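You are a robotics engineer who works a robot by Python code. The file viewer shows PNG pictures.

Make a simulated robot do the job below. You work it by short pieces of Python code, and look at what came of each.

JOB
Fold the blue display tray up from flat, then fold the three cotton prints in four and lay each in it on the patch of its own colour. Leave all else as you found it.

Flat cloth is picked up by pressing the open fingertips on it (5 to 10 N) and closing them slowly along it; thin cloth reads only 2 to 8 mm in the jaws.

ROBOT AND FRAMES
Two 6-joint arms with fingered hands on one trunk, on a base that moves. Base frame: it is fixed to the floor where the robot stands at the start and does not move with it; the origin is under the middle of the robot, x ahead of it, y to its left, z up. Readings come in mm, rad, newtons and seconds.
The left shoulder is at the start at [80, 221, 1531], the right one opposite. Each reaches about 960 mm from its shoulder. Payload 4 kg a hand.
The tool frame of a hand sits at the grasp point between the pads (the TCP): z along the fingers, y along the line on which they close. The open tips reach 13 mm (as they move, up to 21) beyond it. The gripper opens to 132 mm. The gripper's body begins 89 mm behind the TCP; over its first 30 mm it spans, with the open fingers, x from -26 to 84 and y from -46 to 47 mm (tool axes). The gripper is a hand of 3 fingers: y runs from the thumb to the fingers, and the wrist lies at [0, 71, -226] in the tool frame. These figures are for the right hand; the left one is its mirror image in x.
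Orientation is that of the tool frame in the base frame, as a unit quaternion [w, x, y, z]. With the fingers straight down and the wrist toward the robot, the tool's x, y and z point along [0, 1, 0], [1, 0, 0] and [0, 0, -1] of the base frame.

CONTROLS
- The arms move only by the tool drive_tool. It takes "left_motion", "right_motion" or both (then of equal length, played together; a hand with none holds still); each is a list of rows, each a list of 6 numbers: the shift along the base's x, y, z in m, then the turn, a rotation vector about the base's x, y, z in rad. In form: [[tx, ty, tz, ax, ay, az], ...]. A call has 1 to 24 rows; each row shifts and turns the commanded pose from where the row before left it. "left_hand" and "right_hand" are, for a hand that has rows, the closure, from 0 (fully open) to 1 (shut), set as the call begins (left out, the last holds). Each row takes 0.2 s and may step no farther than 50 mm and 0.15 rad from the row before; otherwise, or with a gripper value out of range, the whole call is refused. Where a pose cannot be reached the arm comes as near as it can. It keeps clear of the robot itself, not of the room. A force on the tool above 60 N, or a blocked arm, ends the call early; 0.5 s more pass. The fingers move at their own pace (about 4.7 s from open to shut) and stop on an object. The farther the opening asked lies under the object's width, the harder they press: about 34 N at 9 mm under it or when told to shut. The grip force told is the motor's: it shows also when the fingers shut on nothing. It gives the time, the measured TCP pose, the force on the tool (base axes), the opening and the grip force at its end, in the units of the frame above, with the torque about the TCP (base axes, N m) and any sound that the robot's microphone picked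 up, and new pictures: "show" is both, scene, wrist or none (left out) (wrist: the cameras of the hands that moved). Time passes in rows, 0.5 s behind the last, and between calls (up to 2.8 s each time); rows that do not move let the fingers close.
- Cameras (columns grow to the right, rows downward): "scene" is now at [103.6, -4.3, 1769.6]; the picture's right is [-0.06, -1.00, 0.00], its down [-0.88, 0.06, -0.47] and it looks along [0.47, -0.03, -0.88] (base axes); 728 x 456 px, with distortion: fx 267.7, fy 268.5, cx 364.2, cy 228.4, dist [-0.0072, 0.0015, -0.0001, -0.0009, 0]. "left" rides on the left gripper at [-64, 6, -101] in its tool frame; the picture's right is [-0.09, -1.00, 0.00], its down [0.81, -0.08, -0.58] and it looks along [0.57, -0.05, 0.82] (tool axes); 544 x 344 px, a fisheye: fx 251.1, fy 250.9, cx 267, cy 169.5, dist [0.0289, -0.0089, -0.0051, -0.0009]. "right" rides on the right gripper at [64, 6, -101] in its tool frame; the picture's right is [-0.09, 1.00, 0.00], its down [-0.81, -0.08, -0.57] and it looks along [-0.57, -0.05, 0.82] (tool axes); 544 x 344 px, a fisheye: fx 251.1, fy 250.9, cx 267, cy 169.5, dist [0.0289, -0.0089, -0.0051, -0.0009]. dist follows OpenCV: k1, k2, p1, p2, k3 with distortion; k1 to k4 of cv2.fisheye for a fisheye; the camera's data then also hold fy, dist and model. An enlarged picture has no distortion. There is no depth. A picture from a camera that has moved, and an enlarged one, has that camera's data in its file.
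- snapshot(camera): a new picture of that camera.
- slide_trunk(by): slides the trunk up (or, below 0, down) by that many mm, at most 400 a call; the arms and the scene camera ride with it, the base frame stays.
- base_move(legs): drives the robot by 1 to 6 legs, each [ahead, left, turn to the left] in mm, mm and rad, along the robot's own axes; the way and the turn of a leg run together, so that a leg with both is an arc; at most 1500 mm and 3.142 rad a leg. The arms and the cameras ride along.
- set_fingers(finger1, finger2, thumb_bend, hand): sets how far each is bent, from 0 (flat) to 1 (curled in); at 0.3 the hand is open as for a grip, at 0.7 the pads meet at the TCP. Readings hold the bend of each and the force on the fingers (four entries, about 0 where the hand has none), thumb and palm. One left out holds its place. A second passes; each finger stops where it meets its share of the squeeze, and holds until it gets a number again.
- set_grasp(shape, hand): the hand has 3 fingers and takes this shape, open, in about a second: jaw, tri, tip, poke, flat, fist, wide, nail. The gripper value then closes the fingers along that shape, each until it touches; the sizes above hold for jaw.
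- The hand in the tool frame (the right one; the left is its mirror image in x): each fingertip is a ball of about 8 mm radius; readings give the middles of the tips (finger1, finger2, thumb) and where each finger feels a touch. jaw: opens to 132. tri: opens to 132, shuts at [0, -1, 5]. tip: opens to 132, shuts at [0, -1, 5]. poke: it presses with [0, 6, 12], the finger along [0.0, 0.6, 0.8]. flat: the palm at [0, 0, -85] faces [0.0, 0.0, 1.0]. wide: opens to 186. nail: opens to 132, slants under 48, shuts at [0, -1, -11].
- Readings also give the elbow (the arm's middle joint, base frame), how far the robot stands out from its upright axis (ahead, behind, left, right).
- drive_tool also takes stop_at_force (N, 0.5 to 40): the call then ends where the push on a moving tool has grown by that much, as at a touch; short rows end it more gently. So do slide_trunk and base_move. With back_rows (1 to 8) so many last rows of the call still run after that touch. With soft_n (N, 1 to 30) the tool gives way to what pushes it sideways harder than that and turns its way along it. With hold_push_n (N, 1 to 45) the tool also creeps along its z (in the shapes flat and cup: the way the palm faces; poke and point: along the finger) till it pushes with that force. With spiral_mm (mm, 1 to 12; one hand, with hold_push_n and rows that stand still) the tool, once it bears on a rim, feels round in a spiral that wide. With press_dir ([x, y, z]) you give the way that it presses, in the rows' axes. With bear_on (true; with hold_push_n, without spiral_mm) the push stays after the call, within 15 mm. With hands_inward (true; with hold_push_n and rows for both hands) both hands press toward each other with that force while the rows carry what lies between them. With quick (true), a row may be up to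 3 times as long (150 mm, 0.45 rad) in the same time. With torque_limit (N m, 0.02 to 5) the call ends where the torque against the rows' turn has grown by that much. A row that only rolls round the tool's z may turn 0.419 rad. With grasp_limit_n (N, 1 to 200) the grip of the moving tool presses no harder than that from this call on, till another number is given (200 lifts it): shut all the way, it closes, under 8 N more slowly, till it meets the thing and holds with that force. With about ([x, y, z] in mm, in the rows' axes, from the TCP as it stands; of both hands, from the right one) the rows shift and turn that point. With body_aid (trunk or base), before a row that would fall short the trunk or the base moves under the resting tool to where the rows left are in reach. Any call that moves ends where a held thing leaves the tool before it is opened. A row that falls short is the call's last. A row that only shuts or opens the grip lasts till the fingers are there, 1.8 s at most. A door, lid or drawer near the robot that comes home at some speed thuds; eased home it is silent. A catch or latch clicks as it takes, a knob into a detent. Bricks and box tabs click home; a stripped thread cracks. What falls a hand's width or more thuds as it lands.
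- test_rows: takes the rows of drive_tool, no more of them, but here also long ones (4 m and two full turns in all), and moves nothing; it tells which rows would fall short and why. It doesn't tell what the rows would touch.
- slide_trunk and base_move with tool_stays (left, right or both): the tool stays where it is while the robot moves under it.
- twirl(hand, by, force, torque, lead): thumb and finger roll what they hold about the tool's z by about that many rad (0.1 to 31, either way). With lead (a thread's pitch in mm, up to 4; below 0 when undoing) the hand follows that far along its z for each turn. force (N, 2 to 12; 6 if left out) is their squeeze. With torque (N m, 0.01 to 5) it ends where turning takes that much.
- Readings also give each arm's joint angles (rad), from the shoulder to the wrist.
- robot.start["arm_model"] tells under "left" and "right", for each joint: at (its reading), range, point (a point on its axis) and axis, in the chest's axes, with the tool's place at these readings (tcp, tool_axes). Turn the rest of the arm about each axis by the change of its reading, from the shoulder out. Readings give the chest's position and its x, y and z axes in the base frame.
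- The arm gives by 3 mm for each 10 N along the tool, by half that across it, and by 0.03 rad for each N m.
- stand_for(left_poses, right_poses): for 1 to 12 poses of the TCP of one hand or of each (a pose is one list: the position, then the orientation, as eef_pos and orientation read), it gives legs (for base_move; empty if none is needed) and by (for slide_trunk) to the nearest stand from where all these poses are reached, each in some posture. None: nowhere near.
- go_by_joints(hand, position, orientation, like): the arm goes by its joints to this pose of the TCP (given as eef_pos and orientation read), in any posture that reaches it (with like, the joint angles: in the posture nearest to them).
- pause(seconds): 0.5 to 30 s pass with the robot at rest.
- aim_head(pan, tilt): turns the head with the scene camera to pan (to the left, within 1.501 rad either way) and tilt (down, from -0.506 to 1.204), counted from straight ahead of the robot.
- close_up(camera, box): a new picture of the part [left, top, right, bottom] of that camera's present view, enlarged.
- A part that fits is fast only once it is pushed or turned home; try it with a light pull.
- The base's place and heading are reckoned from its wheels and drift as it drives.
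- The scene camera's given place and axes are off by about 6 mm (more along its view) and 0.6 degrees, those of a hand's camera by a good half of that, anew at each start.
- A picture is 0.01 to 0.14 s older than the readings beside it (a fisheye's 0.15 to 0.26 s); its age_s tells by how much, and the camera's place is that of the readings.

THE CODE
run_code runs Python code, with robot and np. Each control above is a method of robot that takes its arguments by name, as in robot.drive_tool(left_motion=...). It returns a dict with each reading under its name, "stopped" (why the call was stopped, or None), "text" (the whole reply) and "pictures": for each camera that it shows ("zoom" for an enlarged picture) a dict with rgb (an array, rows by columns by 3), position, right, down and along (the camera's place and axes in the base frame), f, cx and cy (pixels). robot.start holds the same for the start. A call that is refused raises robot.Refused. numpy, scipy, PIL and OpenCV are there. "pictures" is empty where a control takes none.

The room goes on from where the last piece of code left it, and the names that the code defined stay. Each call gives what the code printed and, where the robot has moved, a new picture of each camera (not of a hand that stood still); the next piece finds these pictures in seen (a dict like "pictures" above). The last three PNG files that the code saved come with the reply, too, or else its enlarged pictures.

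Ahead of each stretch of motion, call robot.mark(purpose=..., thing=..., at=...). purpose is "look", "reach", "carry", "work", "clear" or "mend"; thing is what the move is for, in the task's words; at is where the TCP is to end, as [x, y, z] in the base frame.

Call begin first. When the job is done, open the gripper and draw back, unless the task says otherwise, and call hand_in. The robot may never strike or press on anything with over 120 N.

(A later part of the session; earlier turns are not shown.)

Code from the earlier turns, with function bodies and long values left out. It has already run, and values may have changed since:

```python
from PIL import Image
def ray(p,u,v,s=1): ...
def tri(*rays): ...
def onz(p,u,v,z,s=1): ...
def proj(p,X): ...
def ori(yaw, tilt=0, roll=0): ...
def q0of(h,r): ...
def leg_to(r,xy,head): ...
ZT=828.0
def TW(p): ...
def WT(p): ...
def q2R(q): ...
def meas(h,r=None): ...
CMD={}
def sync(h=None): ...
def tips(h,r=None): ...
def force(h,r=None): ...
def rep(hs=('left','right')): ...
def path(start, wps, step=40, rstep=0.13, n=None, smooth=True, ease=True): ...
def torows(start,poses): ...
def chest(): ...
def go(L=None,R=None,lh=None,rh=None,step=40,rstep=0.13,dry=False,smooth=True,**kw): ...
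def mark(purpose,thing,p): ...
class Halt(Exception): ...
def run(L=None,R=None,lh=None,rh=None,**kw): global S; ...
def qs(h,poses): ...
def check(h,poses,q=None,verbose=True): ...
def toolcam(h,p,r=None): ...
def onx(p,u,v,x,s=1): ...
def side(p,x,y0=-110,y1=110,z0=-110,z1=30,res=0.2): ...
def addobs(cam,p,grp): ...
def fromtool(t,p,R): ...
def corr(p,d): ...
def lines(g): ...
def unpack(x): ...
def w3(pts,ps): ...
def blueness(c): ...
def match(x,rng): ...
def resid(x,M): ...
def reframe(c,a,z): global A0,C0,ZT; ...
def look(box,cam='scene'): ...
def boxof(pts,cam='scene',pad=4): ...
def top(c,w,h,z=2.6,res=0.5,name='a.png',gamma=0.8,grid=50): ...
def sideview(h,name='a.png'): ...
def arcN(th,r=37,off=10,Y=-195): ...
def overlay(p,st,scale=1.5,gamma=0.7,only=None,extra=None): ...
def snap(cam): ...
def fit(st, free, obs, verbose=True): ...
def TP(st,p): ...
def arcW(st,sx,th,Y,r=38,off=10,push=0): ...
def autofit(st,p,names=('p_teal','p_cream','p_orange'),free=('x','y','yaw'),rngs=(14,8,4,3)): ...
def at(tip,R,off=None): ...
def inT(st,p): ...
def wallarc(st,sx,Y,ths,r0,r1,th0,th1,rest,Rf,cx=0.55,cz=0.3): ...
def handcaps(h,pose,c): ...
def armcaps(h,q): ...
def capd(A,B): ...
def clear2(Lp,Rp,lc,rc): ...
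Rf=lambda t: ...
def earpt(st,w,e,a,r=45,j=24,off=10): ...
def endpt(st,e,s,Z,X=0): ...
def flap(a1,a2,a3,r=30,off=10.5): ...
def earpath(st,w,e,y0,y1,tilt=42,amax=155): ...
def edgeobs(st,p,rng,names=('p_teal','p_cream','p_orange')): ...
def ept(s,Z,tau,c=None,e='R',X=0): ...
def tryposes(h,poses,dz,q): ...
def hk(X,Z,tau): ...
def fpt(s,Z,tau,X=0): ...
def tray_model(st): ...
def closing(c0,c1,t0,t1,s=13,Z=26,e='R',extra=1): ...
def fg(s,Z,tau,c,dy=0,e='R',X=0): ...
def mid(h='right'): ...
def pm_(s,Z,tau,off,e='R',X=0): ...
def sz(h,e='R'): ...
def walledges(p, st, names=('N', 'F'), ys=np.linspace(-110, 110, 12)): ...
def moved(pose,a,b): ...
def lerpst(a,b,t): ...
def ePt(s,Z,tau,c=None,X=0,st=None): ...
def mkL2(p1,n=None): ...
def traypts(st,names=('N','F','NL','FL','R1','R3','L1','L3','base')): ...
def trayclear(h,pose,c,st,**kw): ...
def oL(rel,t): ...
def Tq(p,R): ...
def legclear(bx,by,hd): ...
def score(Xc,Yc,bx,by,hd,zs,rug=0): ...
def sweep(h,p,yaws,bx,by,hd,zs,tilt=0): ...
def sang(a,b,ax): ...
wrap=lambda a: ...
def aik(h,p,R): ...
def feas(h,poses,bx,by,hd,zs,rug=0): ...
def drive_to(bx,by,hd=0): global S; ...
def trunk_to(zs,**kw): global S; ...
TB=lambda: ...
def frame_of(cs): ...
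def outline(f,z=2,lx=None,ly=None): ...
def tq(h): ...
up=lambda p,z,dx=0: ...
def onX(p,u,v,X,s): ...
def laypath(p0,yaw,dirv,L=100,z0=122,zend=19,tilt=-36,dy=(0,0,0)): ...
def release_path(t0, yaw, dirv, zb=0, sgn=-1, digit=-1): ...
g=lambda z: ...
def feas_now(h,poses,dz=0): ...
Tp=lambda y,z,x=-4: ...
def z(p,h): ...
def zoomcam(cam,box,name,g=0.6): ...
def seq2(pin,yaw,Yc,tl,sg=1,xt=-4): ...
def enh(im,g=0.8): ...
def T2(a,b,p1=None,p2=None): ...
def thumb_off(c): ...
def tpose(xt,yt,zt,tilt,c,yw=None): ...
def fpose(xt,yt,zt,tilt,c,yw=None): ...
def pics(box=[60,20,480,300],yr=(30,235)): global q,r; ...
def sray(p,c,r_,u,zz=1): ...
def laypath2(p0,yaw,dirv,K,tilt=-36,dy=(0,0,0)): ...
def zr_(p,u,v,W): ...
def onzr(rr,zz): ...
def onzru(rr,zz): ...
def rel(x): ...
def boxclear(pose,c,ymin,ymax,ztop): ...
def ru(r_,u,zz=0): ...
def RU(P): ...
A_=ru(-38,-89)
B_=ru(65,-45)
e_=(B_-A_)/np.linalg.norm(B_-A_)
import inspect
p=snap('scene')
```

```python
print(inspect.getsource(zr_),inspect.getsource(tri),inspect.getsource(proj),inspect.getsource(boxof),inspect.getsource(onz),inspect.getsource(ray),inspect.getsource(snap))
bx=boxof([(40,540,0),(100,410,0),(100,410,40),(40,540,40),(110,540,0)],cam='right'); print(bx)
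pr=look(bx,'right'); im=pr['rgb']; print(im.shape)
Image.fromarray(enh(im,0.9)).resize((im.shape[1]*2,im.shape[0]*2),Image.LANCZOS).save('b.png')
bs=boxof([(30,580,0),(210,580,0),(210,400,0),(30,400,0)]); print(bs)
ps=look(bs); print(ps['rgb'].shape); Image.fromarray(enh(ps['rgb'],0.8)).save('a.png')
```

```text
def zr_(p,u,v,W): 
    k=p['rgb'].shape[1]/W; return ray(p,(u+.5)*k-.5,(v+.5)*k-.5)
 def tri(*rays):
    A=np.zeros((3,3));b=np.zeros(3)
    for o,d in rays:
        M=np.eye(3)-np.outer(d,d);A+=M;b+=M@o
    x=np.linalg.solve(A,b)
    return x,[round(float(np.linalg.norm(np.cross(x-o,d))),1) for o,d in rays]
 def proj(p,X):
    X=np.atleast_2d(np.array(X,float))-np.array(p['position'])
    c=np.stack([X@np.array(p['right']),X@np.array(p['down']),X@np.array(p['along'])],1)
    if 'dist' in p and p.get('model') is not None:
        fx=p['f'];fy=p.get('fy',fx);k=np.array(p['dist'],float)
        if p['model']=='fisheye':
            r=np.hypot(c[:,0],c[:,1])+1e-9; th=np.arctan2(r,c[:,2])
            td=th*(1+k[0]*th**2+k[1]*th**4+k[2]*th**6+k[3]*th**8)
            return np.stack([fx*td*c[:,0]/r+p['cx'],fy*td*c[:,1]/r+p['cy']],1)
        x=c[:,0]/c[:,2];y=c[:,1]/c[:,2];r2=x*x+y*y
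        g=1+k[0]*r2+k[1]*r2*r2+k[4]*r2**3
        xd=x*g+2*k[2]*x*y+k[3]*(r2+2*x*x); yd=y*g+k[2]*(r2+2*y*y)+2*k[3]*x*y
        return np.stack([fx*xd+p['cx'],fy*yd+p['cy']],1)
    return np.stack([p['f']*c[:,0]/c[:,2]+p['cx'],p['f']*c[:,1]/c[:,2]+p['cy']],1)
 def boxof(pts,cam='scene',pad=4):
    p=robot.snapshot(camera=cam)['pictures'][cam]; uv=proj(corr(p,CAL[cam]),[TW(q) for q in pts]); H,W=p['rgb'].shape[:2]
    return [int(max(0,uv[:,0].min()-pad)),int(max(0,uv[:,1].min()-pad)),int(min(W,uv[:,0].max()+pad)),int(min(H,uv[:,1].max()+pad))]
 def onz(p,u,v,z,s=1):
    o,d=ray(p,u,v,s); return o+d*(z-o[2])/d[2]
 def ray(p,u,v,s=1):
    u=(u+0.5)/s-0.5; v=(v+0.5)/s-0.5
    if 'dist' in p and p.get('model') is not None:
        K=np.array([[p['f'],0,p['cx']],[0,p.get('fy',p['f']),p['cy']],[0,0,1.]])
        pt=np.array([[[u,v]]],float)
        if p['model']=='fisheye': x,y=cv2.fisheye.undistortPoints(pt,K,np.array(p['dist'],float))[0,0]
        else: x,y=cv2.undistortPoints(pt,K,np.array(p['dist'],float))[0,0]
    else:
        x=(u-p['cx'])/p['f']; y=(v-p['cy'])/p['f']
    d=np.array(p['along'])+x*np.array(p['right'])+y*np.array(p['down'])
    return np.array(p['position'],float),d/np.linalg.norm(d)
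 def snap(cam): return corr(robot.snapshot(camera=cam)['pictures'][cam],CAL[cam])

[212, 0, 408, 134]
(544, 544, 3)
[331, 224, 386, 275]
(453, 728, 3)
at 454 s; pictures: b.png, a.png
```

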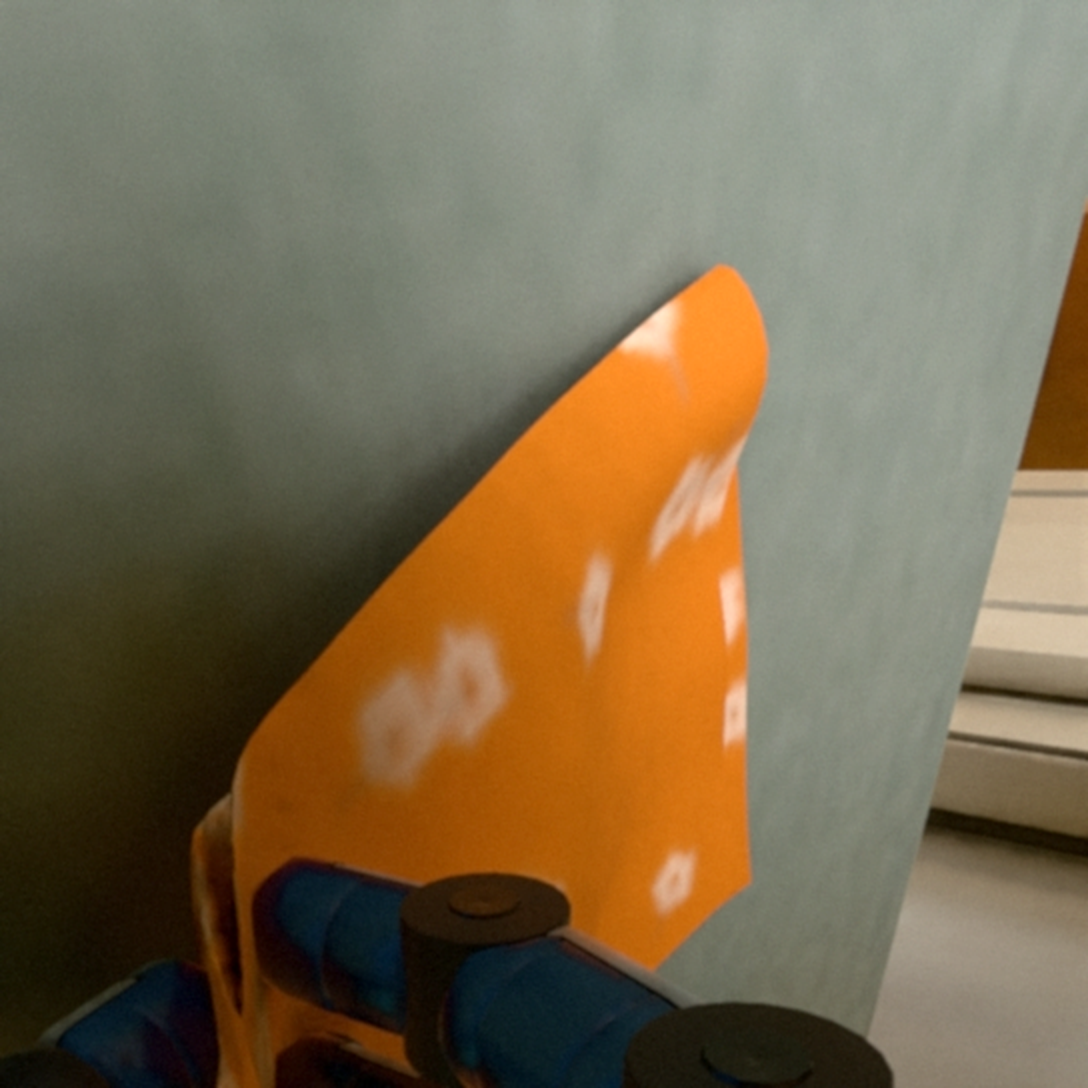

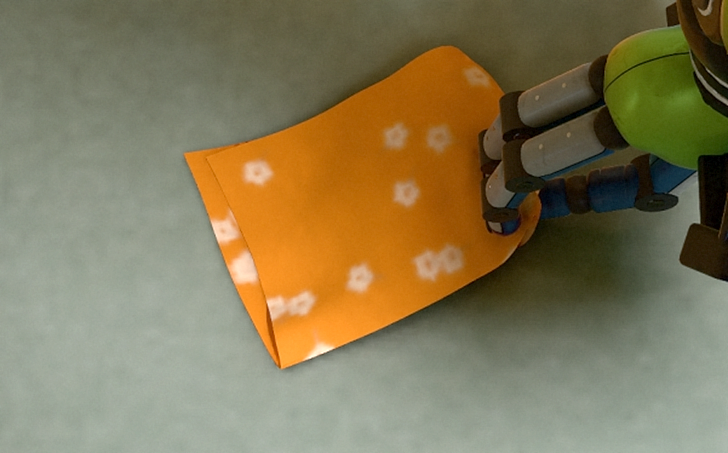

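```python
pairs={'corner':((722,264),(281,368)),'edgeflower':((655,335),(318,350)),'fl_a':((720,490),(278,308)),'fl_b':((680,510),(301,303)),'fl_c':((595,605),(360,277)),'fl_d':((470,685),(429,264)),'fl_e':((395,725),(450,258)),'fl_far':((672,880),(257,172)),'farleft':((751,882),(184,152))}
for k,(a,b) in pairs.items():
    x,e=tri(zr_(pr,*a,1088),zr_(ps,*b,728)); print(k,WT(x).round(1),e)
# profile of the top layer's end edge: silhouette in right cam, intersected with the vertical plane through the end edge
A=WT(onz(ps,281,368,ZT+8)); B=WT(onz(ps,207,155,ZT+6)); n=np.array([B[1]-A[1],-(B[0]-A[0]),0]); n/=np.linalg.norm(n); print(A,B)
for uv in [(705,275),(722,264),(740,275),(758,310),(768,355),(762,400),(745,440),(738,470)]:
    o,d=zr_(pr,*uv,1088); o2=WT(o); d2=WT(o+d)-o2; t=((A-o2)@n)/(d2@n); P=o2+t*d2; print(uv,P.round(1),'along',round(float((P-A)@(B-A)/np.linalg.norm(B-A)),1))
```

```text
corner [ 52.  528.4   3.2] [0.3, 0.3]
edgeflower [ 59.2 511.8   4.4] [0.3, 0.3]
fl_a [ 79.4 528.9   6.9] [0.8, 0.8]
fl_b [ 81.  518.6   6.9] [0.5, 0.5]
fl_c [ 89.3 491.9  12.3] [0.0, 0.0]
fl_d [ 92.3 461.1  16.7] [0.1, 0.1]
fl_e [ 95.7 451.5  13.3] [0.3, 0.3]
fl_far [147.6 536.8   2.9] [0.3, 0.3]
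farleft [159.7 570.1   2.2] [0.4, 0.4]
[ 49.99 528.13   8.  ] [155.48 559.39   6.  ]
(705, 275) [ 53.3 529.1   0.4] along 3.6
(722, 264) [ 52.3 528.8   3.1] along 2.5
(740, 275) [ 53.8 529.3   5.8] along 4.0
(758, 310) [ 58.  530.5   8.5] along 8.4
(768, 355) [ 63.5 532.1  10.1] along 14.0
(762, 400) [ 69.  533.8   9.3] along 19.8
(745, 440) [ 74.2 535.3   6.5] along 25.3
(738, 470) [ 78.4 536.5   5.3] along 29.6
at 454 s; pictures: none, as the robot has not moved
```

```python
G=np.array([70.5,516.7,0]); RL=ori(203,0)
app=path(CMD['left'],[((85,590,130),RL),((71,520,50),RL),(z(G,19),RL)],step=42)
print(len(app)); print(feas_now('left',app).round(2)[[0,len(app)//2,-1]])
Rr=CMD['right']
print('clear',clear2(app,[Rr],0.82,1))
piv=np.array([121,420,26.]); v=z(G,12)-piv; hdir=np.r_[v[:2],0]/np.linalg.norm(v[:2]); print(np.linalg.norm(v))
arc=[(piv+108*(np.cos(np.radians(a))*hdir+np.sin(np.radians(a))*np.array([0,0,1])),RL) for a in (5,20,35,50)]
print([a[0].round(0) for a in arc]); print(feas_now('left',arc).round(2)); print('clear',clear2(arc,[Rr],1,1))
```

```text
9
[[ -0.09   0.04   1.91  -0.29  -1.32  -2.72 477.49]
 [ -0.43   0.01   1.63  -0.54  -1.18  -2.23 547.35]
 [ -0.61   0.16   1.11  -0.71  -0.98  -1.8  649.89]]
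clear (56.9, 'wrist/fore')
109.98699923172742
[array([ 71., 515.,  35.]), array([ 74., 510.,  63.]), array([ 80., 498.,  88.]), array([ 89., 482., 109.])]
[[ -0.62   0.14   1.18  -0.69  -1.03  -1.84 638.12]
 [ -0.62   0.13   1.28  -0.66  -1.1   -1.9  620.99]
 [ -0.64   0.14   1.33  -0.65  -1.16  -1.94 610.83]
 [ -0.65   0.18   1.34  -0.64  -1.21  -1.95 608.7 ]]
clear (26.1, 'wrist/fore')
at 454 s; pictures: none, as the robot has not moved
```

```python
mark('mend','orange print',z(G,13))
run(L=app,lh=0.82)
run(L=[(z(G,14),RL),(z(G,9),RL)],stop_at_force=4)
rep(('left',)); print(tips('left').round(1))
pl=look([130,0,410,200],'left'); Image.fromarray(enh(pl['rgb'],0.9)).resize((900,900),Image.LANCZOS).save('b.png')
pr=look([212,0,408,134],'right'); Image.fromarray(enh(pr['rgb'],0.9)).resize((900,900),Image.LANCZOS).save('c.png')
```

```text
STOPPED stopped in row 2 (left hand): the force on the tool changed by as much as was asked; the commanded pose now lies on the row's line, as far along as the tool got
t 457.7 stopped: stopped in row 2 (left hand): the force on the tool changed by as much as was asked; the commanded pose now lies on the row's line, as far along as the tool got
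  left p [ 71.  515.5  15.5] cmd-p [0. 0. 0.] drot [0.0, 0.0, 0.0] F [-0.8 -0.1  1.6] open 23.5 grip 0.1 ff [0.0, 0.0, 0.0, 0.0, 0.1, 0.0] q [-0.62  0.15  1.11 -0.72 -0.98 -1.79]
[[ 48.6 518.8  10.6]
 [ 57.2 497.5  10.3]
 [ 89.7 523.1  11.4]]
at 458 s; pictures: scene, left, b.png, c.png
```

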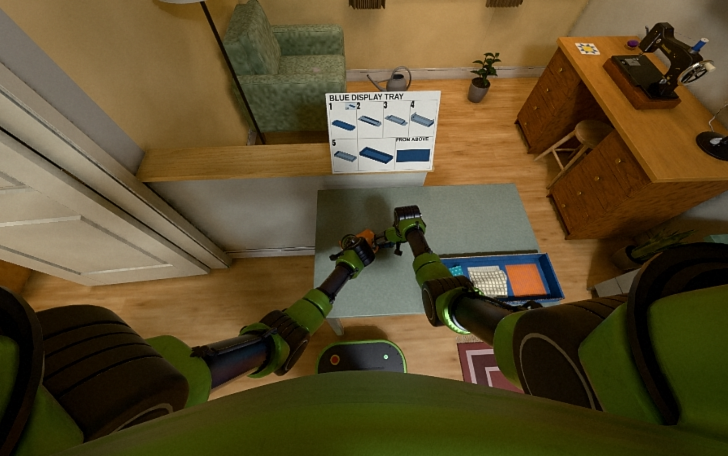

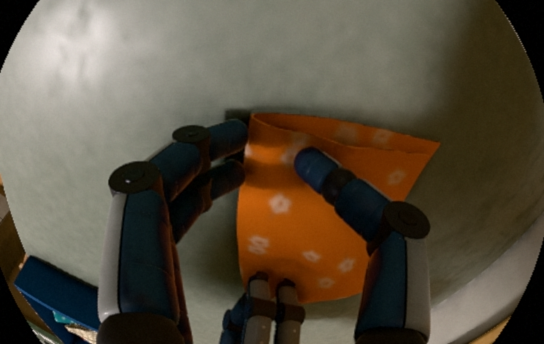

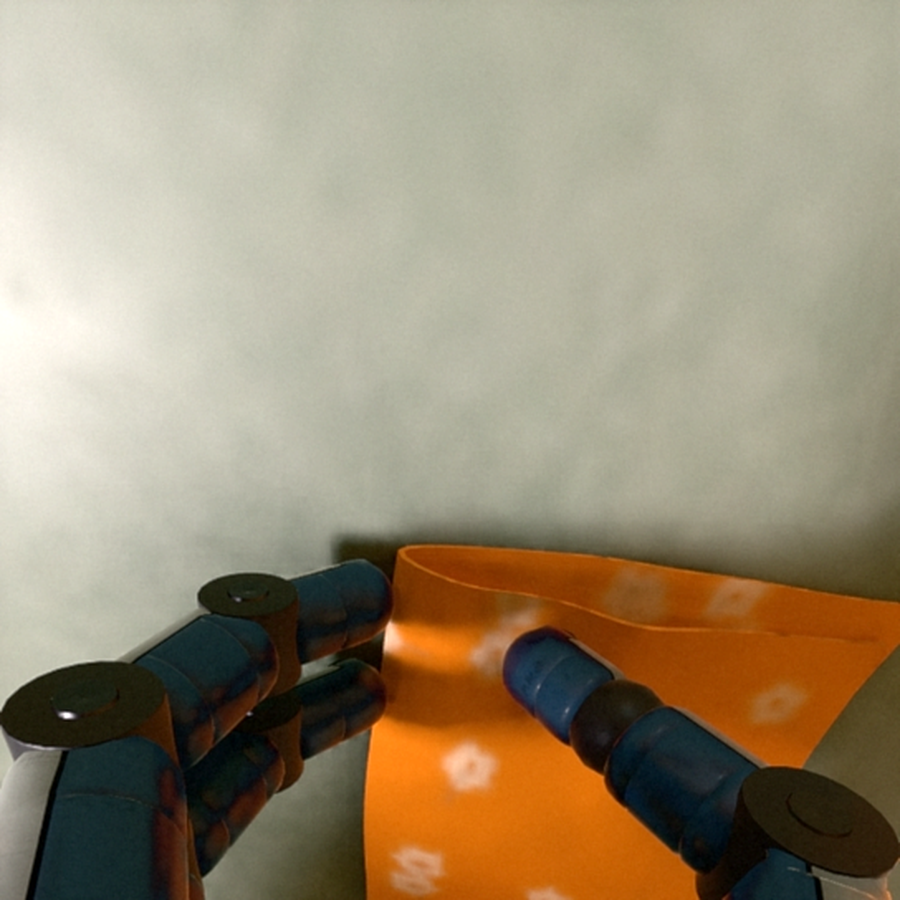

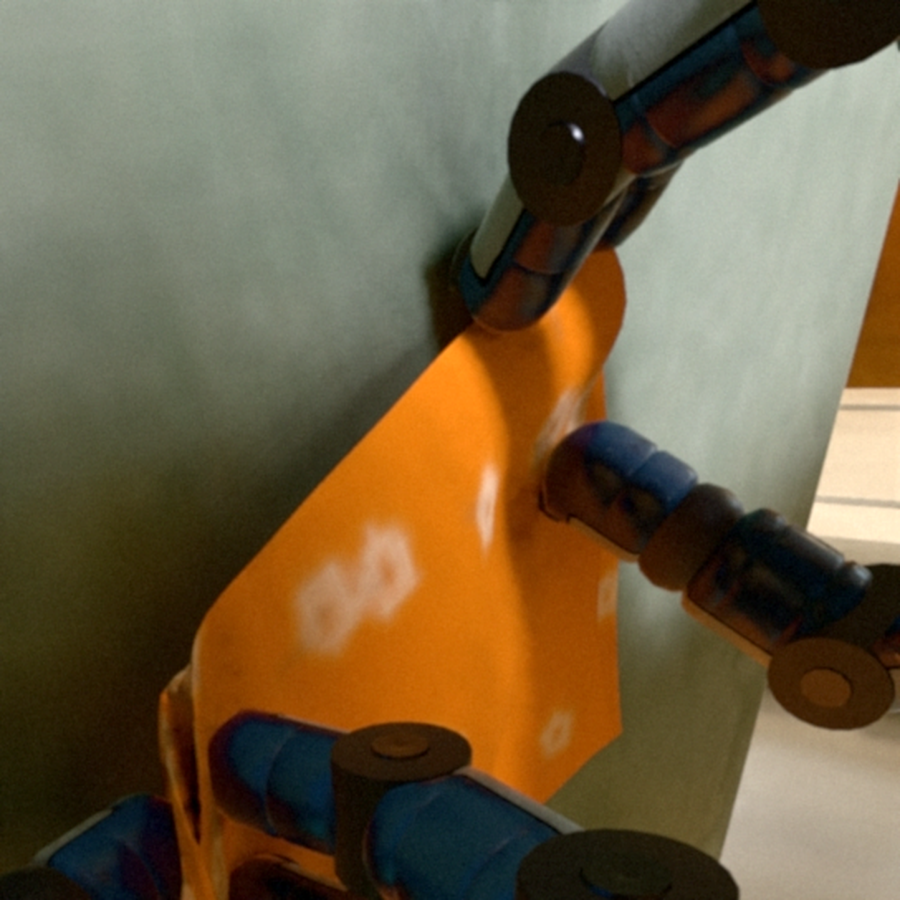

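```python
run(L=[CMD['left']]*2,hold_push_n=5)
run(L=[CMD['left']]*7,lh=1,hold_push_n=5,grasp_limit_n=20)
rep(('left',)); print(tips('left').round(1))
mark('mend','orange print',(74,510,58))
run(L=path(CMD['left'],[((71,515,35),ori(203,0,3)),((74,510,58),ori(203,0,10))],step=14))
rep()
pl=look([130,0,460,280],'left'); Image.fromarray(enh(pl['rgb'],0.8)).resize((900,900),Image.LANCZOS).save('b.png')
pr=look([212,0,408,134],'right'); Image.fromarray(enh(pr['rgb'],0.9)).resize((900,900),Image.LANCZOS).save('c.png')
```

```text
t 461.3 stopped: None
  >> left_mean force: [-0.24, -1.48, 4.6]
  >> right_mean force: [-1.85, 0.77, 0.59]
  left p [ 71.2 515.6  16. ] cmd-p [0. 0. 0.] drot [0.0, 0.0, 0.0] F [-1.2 -1.6  4.8] open 0.0 grip 19.8 ff [0.0, 0.1, 0.0, 0.0, 0.0, 0.0] q [-0.62  0.15  1.11 -0.73 -0.98 -1.78]
[[ 64.8 525.5  11.9]
 [ 73.  502.7  10.7]
 [ 80.2 519.4  12.6]]
t 462.9 stopped: None
  left p [ 73.3 510.5  56.1] cmd-p [ 0.7 -0.5  1.9] drot [0.001, -0.001, 0.004] F [-0.4 -2.4 -1.1] open 0.0 grip 20.0 ff [0.0, 0.1, 0.0, 0.0, 0.0, 0.1] q [-0.57  0.03  1.37 -0.6  -0.93 -1.86]
  right p [120.6 420.1  26.6] cmd-p [-0.6 -0.1 -1.6] drot [-0.003, 0.0, 0.001] F [-1.4  1.8  1. ] open 0.0 grip 19.8 ff [0.0, 0.1, 0.0, 0.1, 0.0, 0.0] q [-0.1   0.28  0.94  0.   -1.22 -1.47]
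at 463 s; pictures: scene, left, b.png, c.png
```

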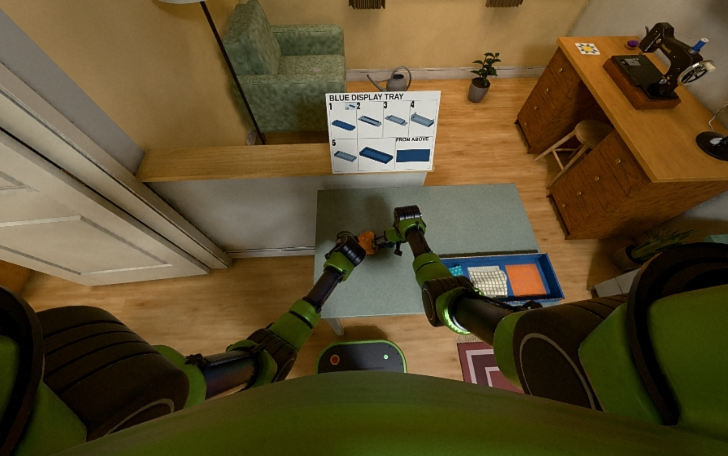

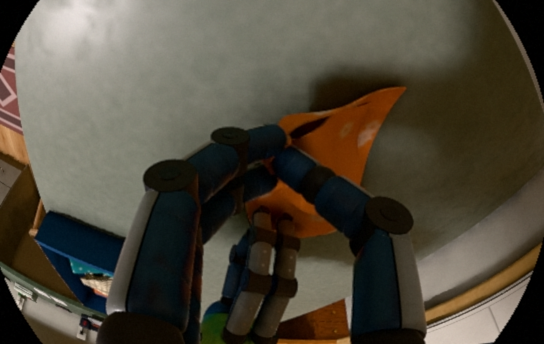

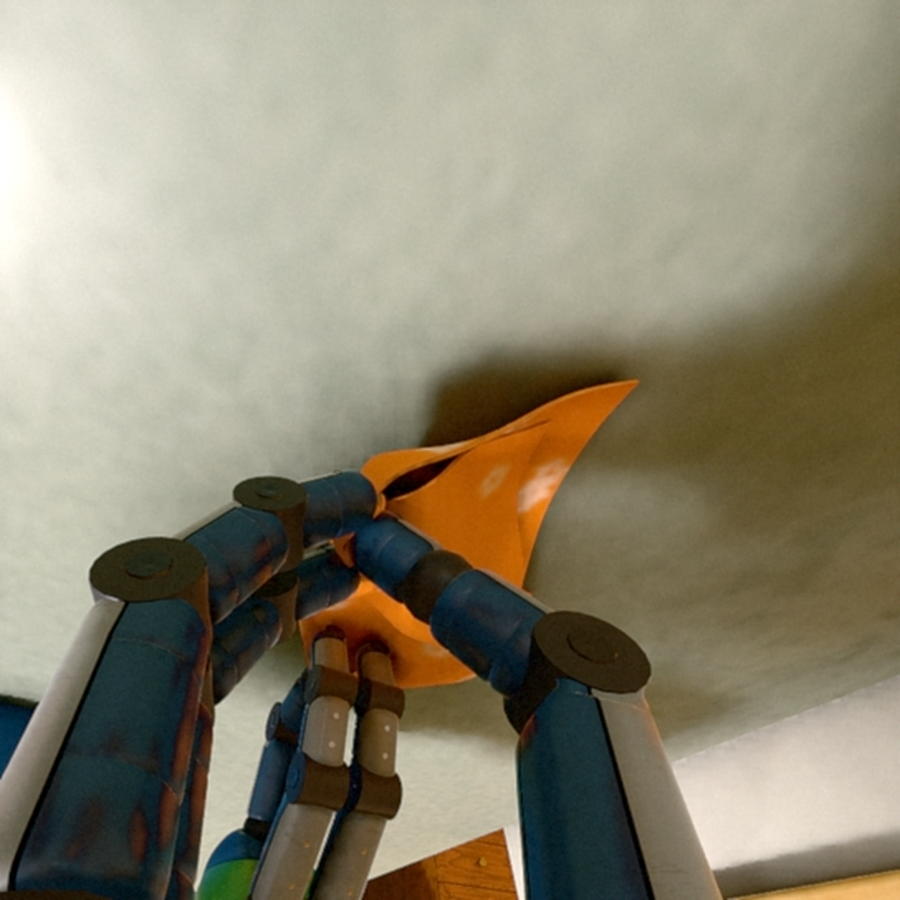

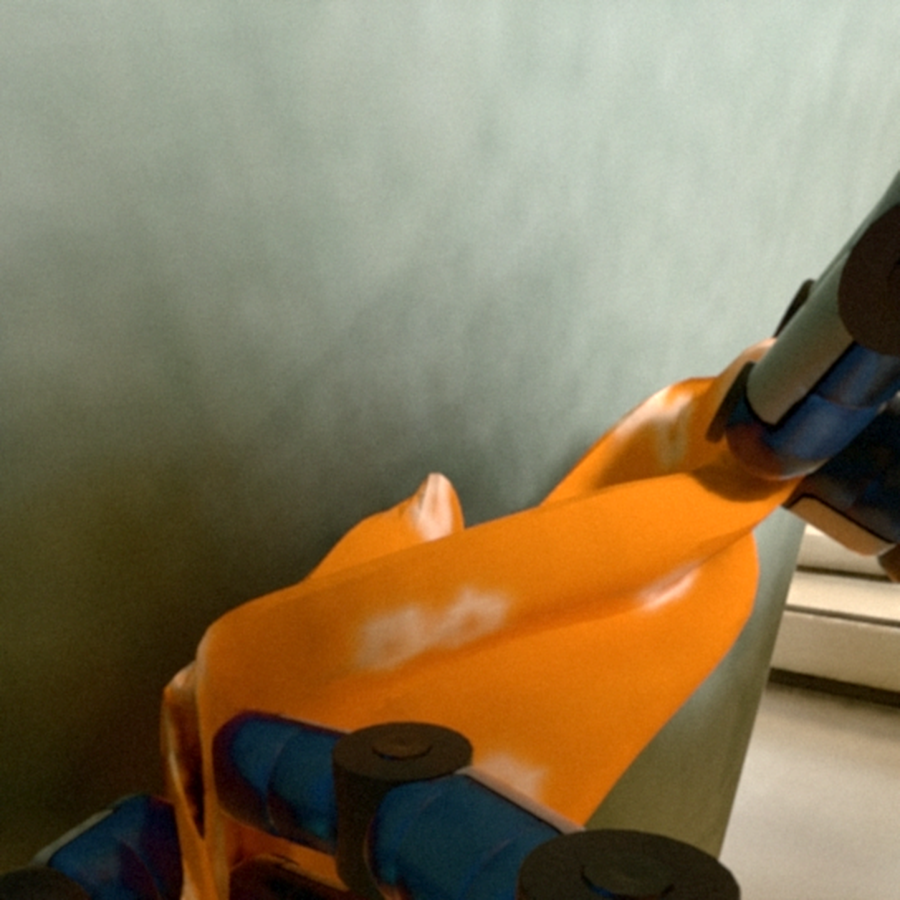

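```python
def onzT(p,u,v,W,zz):
    o,d=zr_(p,u,v,W); return WT(o+d*(ZT+zz-o[2])/d[2]).round(1)
print('lower near corner',onzT(pr,435,475,900,4),'edge',onzT(pr,310,575,900,4))
up=path(CMD['left'],[((79,499,85),ori(203,0,18)),((87,484,105),ori(203,0,26)),((98,464,120),ori(203,0,32))],step=18)
print([round(float(np.linalg.norm(p-piv))) for p,R in up],feas_now('left',up).round(2)[-1],clear2(up,[CMD['right']],1,1))
mark('mend','orange print',up[-1][0]); run(L=up); rep()
pl=look([130,0,460,280],'left'); Image.fromarray(enh(pl['rgb'],0.8)).resize((900,900),Image.LANCZOS).save('b.png')
pr=look([200,0,460,220],'right'); Image.fromarray(enh(pr['rgb'],0.9)).resize((900,900),Image.LANCZOS).save('c.png')
ps=look([331,224,386,275]); Image.fromarray(enh(ps['rgb'],0.8)).save('a.png')
```

```text
lower near corner [ 84.9 487.    4. ] edge [ 94.3 457.1   4. ]
[107, 107, 107, 107, 107, 106] [ -0.51  -0.04   1.54  -0.41  -0.71  -1.82 568.67] (29.0, 'f2/f0')
t 464.7 stopped: None
  left p [ 97.4 464.1 115.9] cmd-p [ 0.6 -0.1  4.1] drot [-0.006, -0.0, 0.006] F [-1.6 -3.1 -6. ] open 0.0 grip 20.6 ff [0.0, 0.0, 0.0, 0.1, 0.0, 0.1] q [-0.52 -0.04  1.54 -0.42 -0.71 -1.81]
  right p [121.1 420.2  28.4] cmd-p [-1.1 -0.2 -3.4] drot [-0.006, -0.002, 0.002] F [-1.7  2.2  6.5] open 0.0 grip 20.3 ff [0.0, 0.0, 0.0, 0.1, 0.0, 0.0] q [-0.1   0.28  0.94  0.01 -1.23 -1.48]
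at 465 s; pictures: scene, left, b.png, c.png, a.png
```

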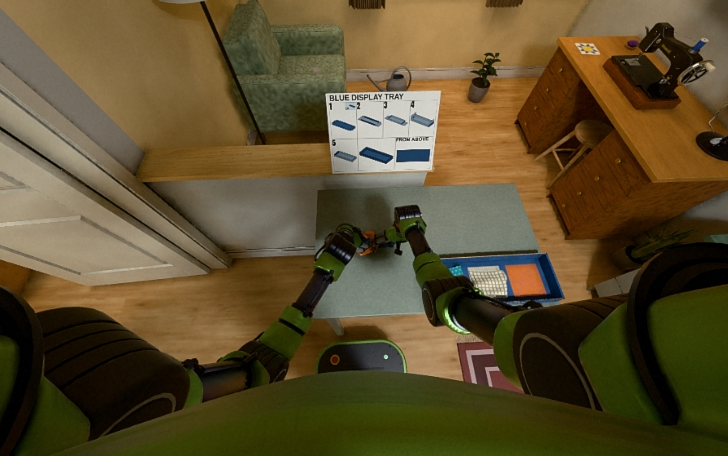

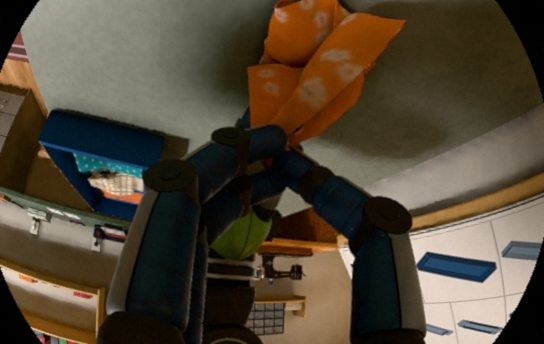

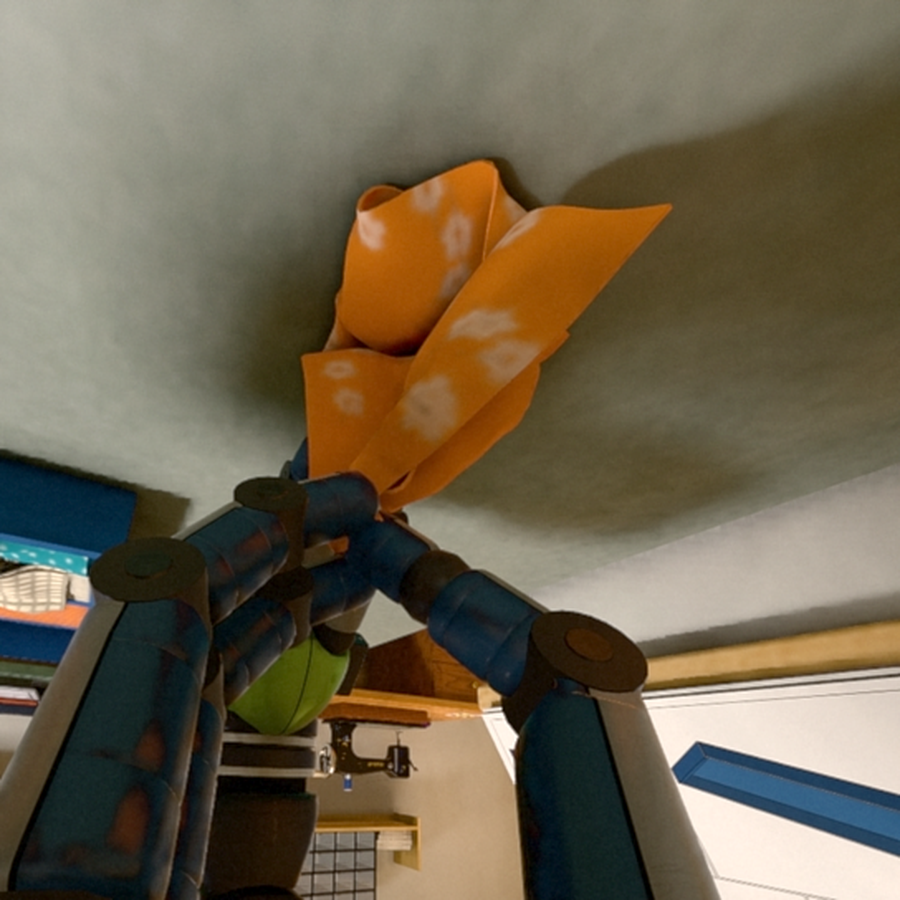

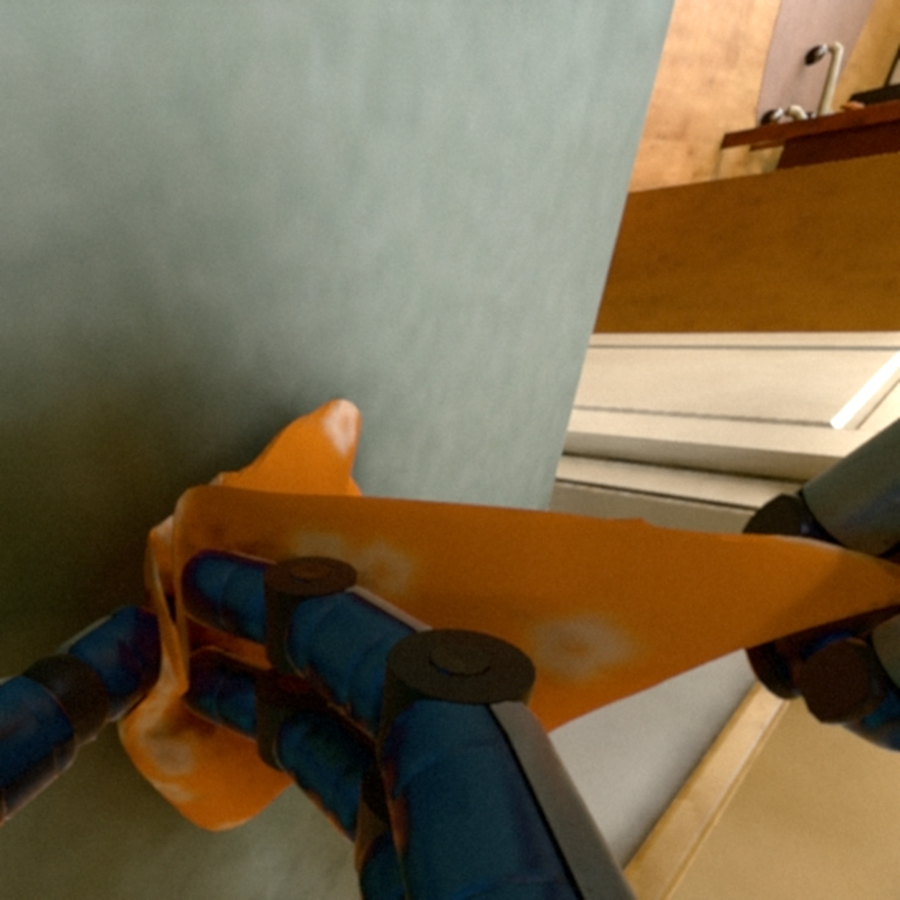

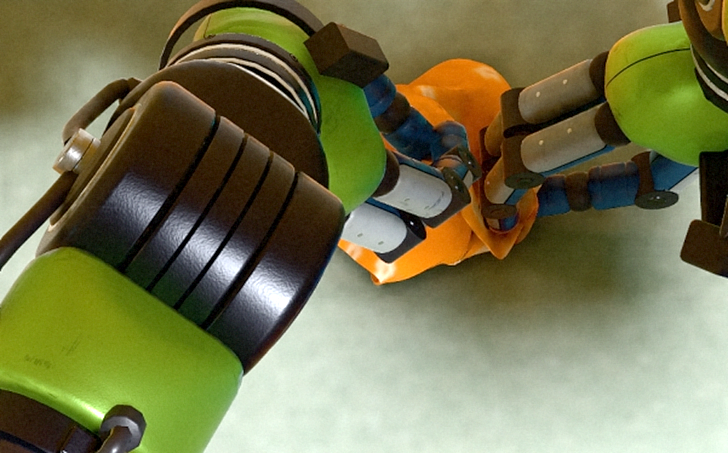

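```python
pl=look([240,0,400,130],'left'); Image.fromarray(enh(pl['rgb'],0.8)).resize((1088,1088),Image.LANCZOS).save('b.png')
print(WT(pl['position']).round(0))
```

```text
[ 47. 561. 167.]
at 465 s; pictures: b.png
```

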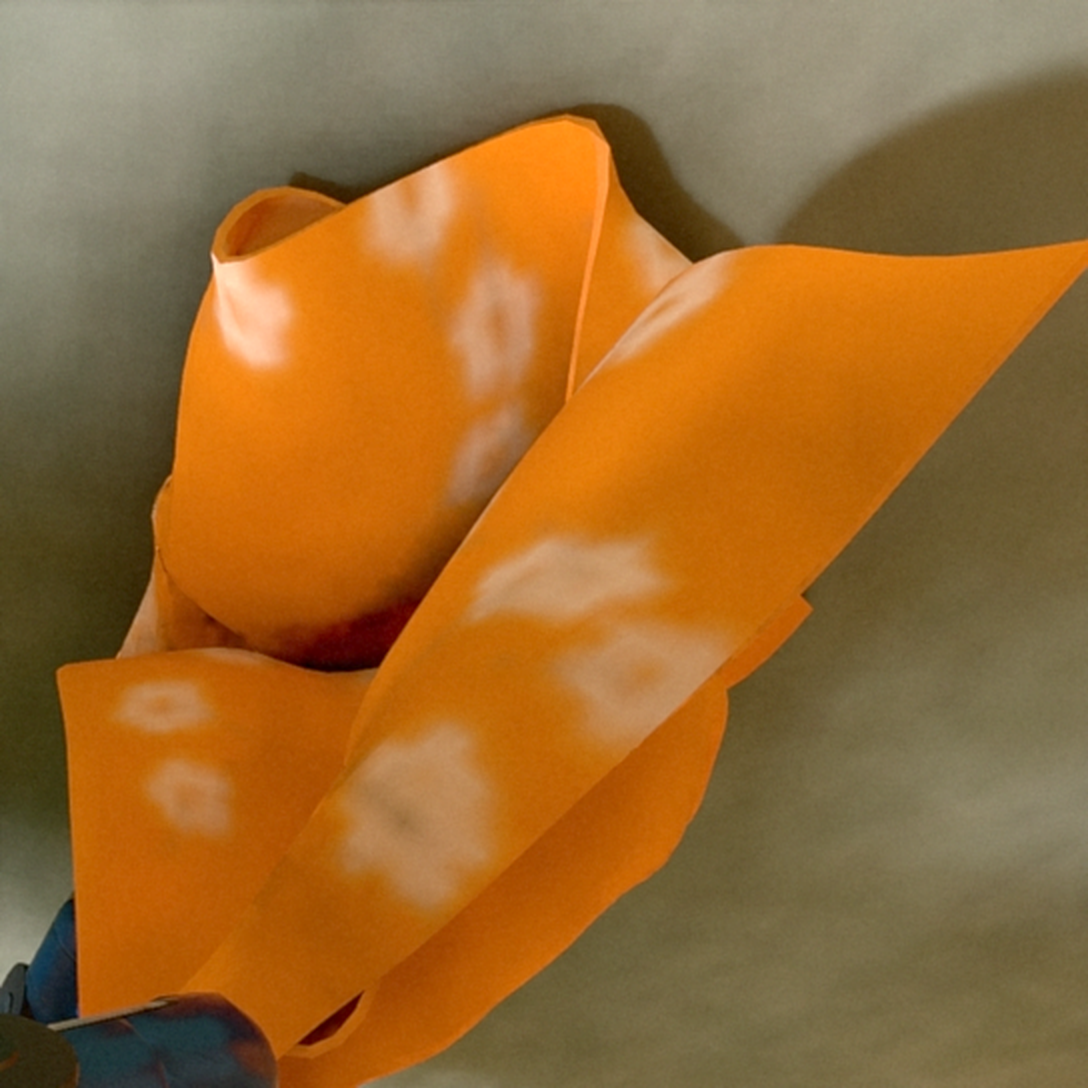

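```python
Rw=[((121,420,60),ori(90,40)),((121,420,110),ori(90,36)),((121,420,165),ori(90,32))]
Lw=[((92,473,134),ori(203,0,30)),((84,492,161),ori(203,0,28)),((79,505,190),ori(203,0,26))]
Rp=path(CMD['right'],Rw,n=9); Lp=path(CMD['left'],Lw,n=9)
print([round(float(np.linalg.norm(a[0]-b[0]))) for a,b in zip(Lp,Rp)],clear2(Lp,Rp,1,1))
print(feas_now('left',Lp).round(2)[-1],feas_now('right',Rp).round(2)[-1])
```

```text
[105, 100, 97, 96, 95, 95, 96, 97, 98] (25.4, 'f2/f0')
[ -0.47  -0.1    1.84  -0.34  -1.    -2.03 494.64] [ -0.17   0.21   1.49  -0.14  -1.72  -1.42 579.37]
at 465 s; pictures: none, as the robot has not moved
```

```python
mark('mend','orange print',Rp[-1][0]); run(L=Lp,R=Rp); rep()
pl=look([170,0,460,230],'left'); Image.fromarray(enh(pl['rgb'],0.8)).resize((1088,1088),Image.LANCZOS).save('b.png')
pr=look([120,0,460,260],'right'); Image.fromarray(enh(pr['rgb'],0.9)).resize((900,900),Image.LANCZOS).save('c.png')
ps=look([325,205,400,275]); Image.fromarray(enh(ps['rgb'],0.8)).save('a.png')
```

```text
t 467.1 stopped: None
  left p [ 77.9 505.6 187.8] cmd-p [ 1.1 -0.6  2.2] drot [0.003, -0.002, 0.006] F [-0.9 -1.8  0.4] open 0.0 grip 19.9 ff [0.0, 0.0, 0.1, 0.0, 0.0, 0.1] q [-0.47 -0.12  1.85 -0.33 -0.99 -2.03]
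  right p [121.2 420.  166.5] cmd-p [-0.2  0.  -1.5] drot [-0.003, 0.0, 0.006] F [-1.1 -0.2 -1.1] open 0.0 grip 20.2 ff [0.0, 0.1, 0.0, 0.0, 0.1, 0.1] q [-0.17  0.19  1.51 -0.14 -1.73 -1.42]
at 467 s; pictures: scene, right, left, b.png, c.png, a.png
```

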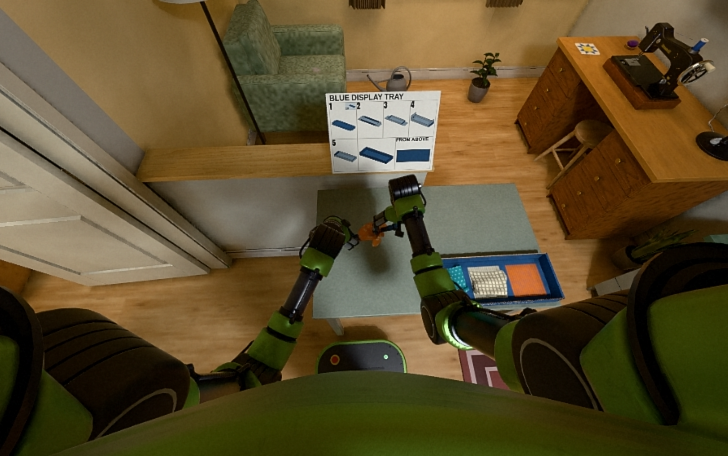

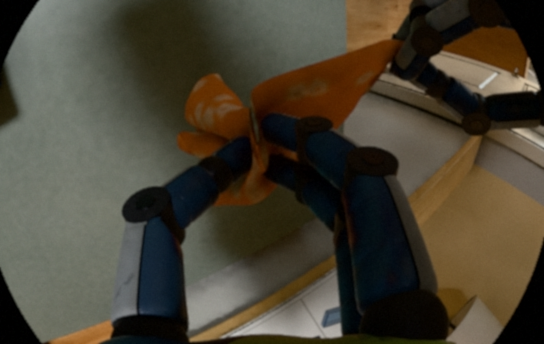

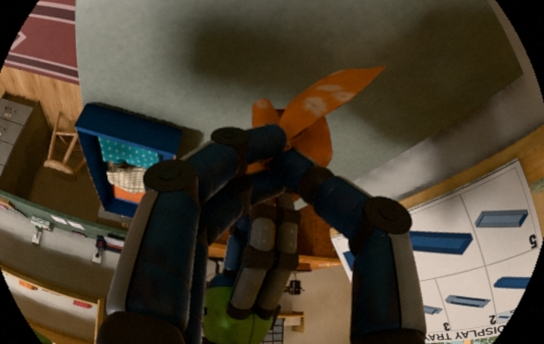

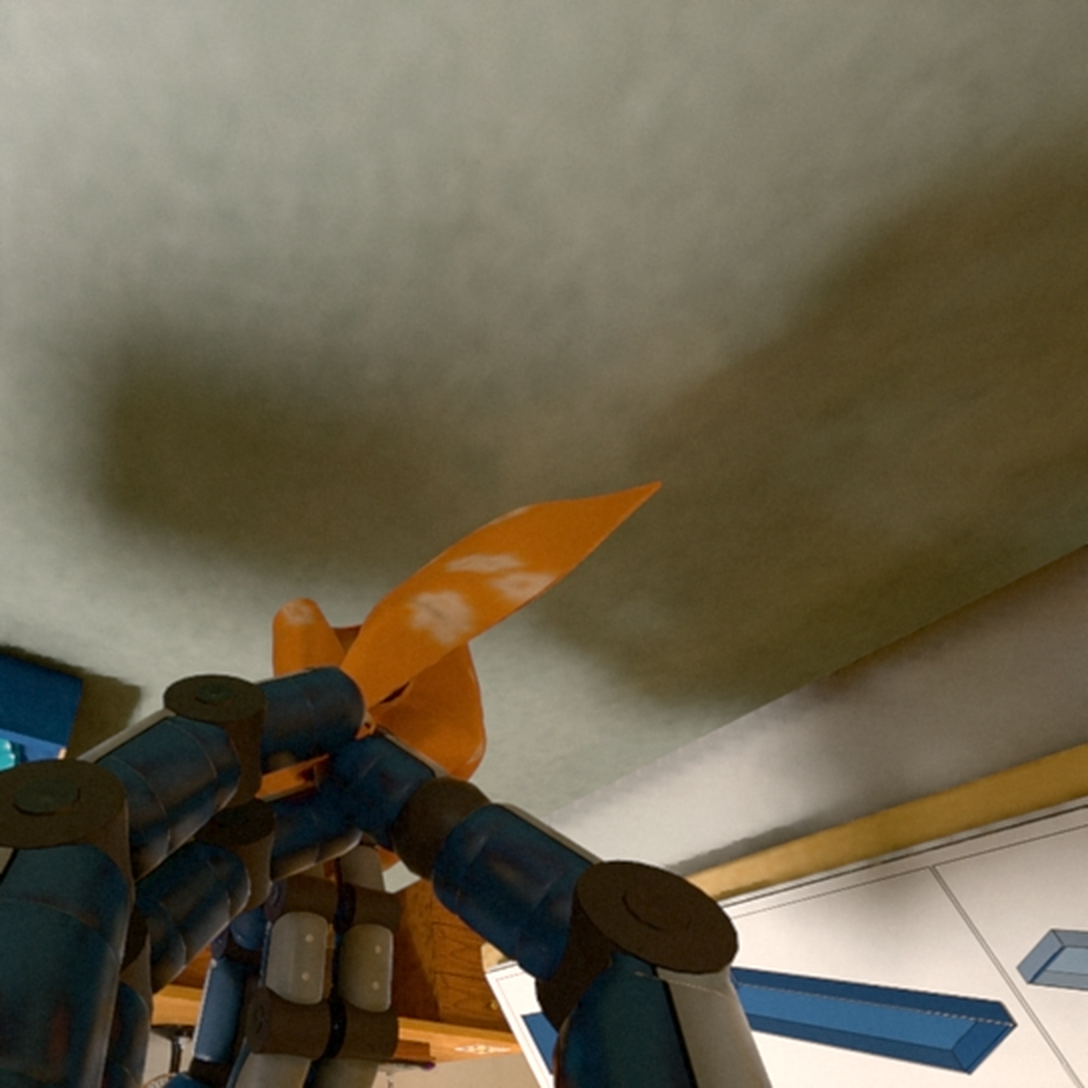

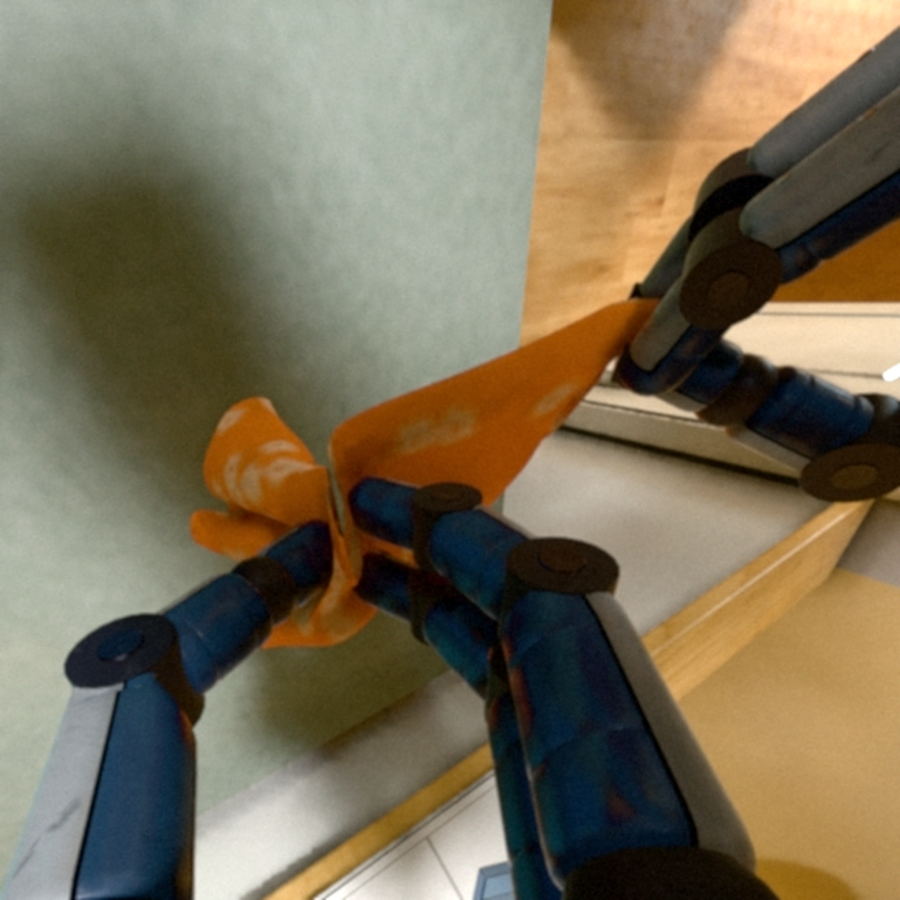

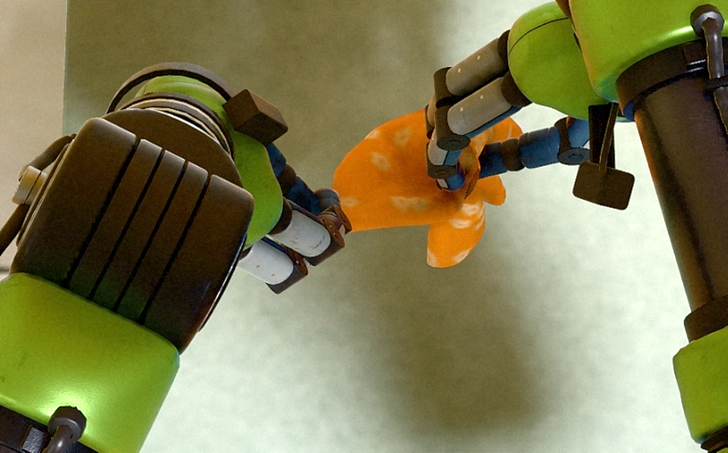

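```python
pl=look([235,55,400,190],'left'); Image.fromarray(enh(pl['rgb'],0.65)).resize((1000,1000),Image.LANCZOS).save('b.png')
pr=look([160,55,310,215],'right'); Image.fromarray(enh(pr['rgb'],0.7)).resize((1000,1000),Image.LANCZOS).save('c.png')
ps=look([355,217,390,250]); Image.fromarray(enh(ps['rgb'],0.9)).resize((1456,906),Image.LANCZOS).save('a.png')
for p in (pl,pr,ps): print(WT(p['position']).round(0))
```

```text
[ 30. 598. 249.]
[ 57. 368. 257.]
[-318.  494.  995.]
at 467 s; pictures: b.png, c.png, a.png
```

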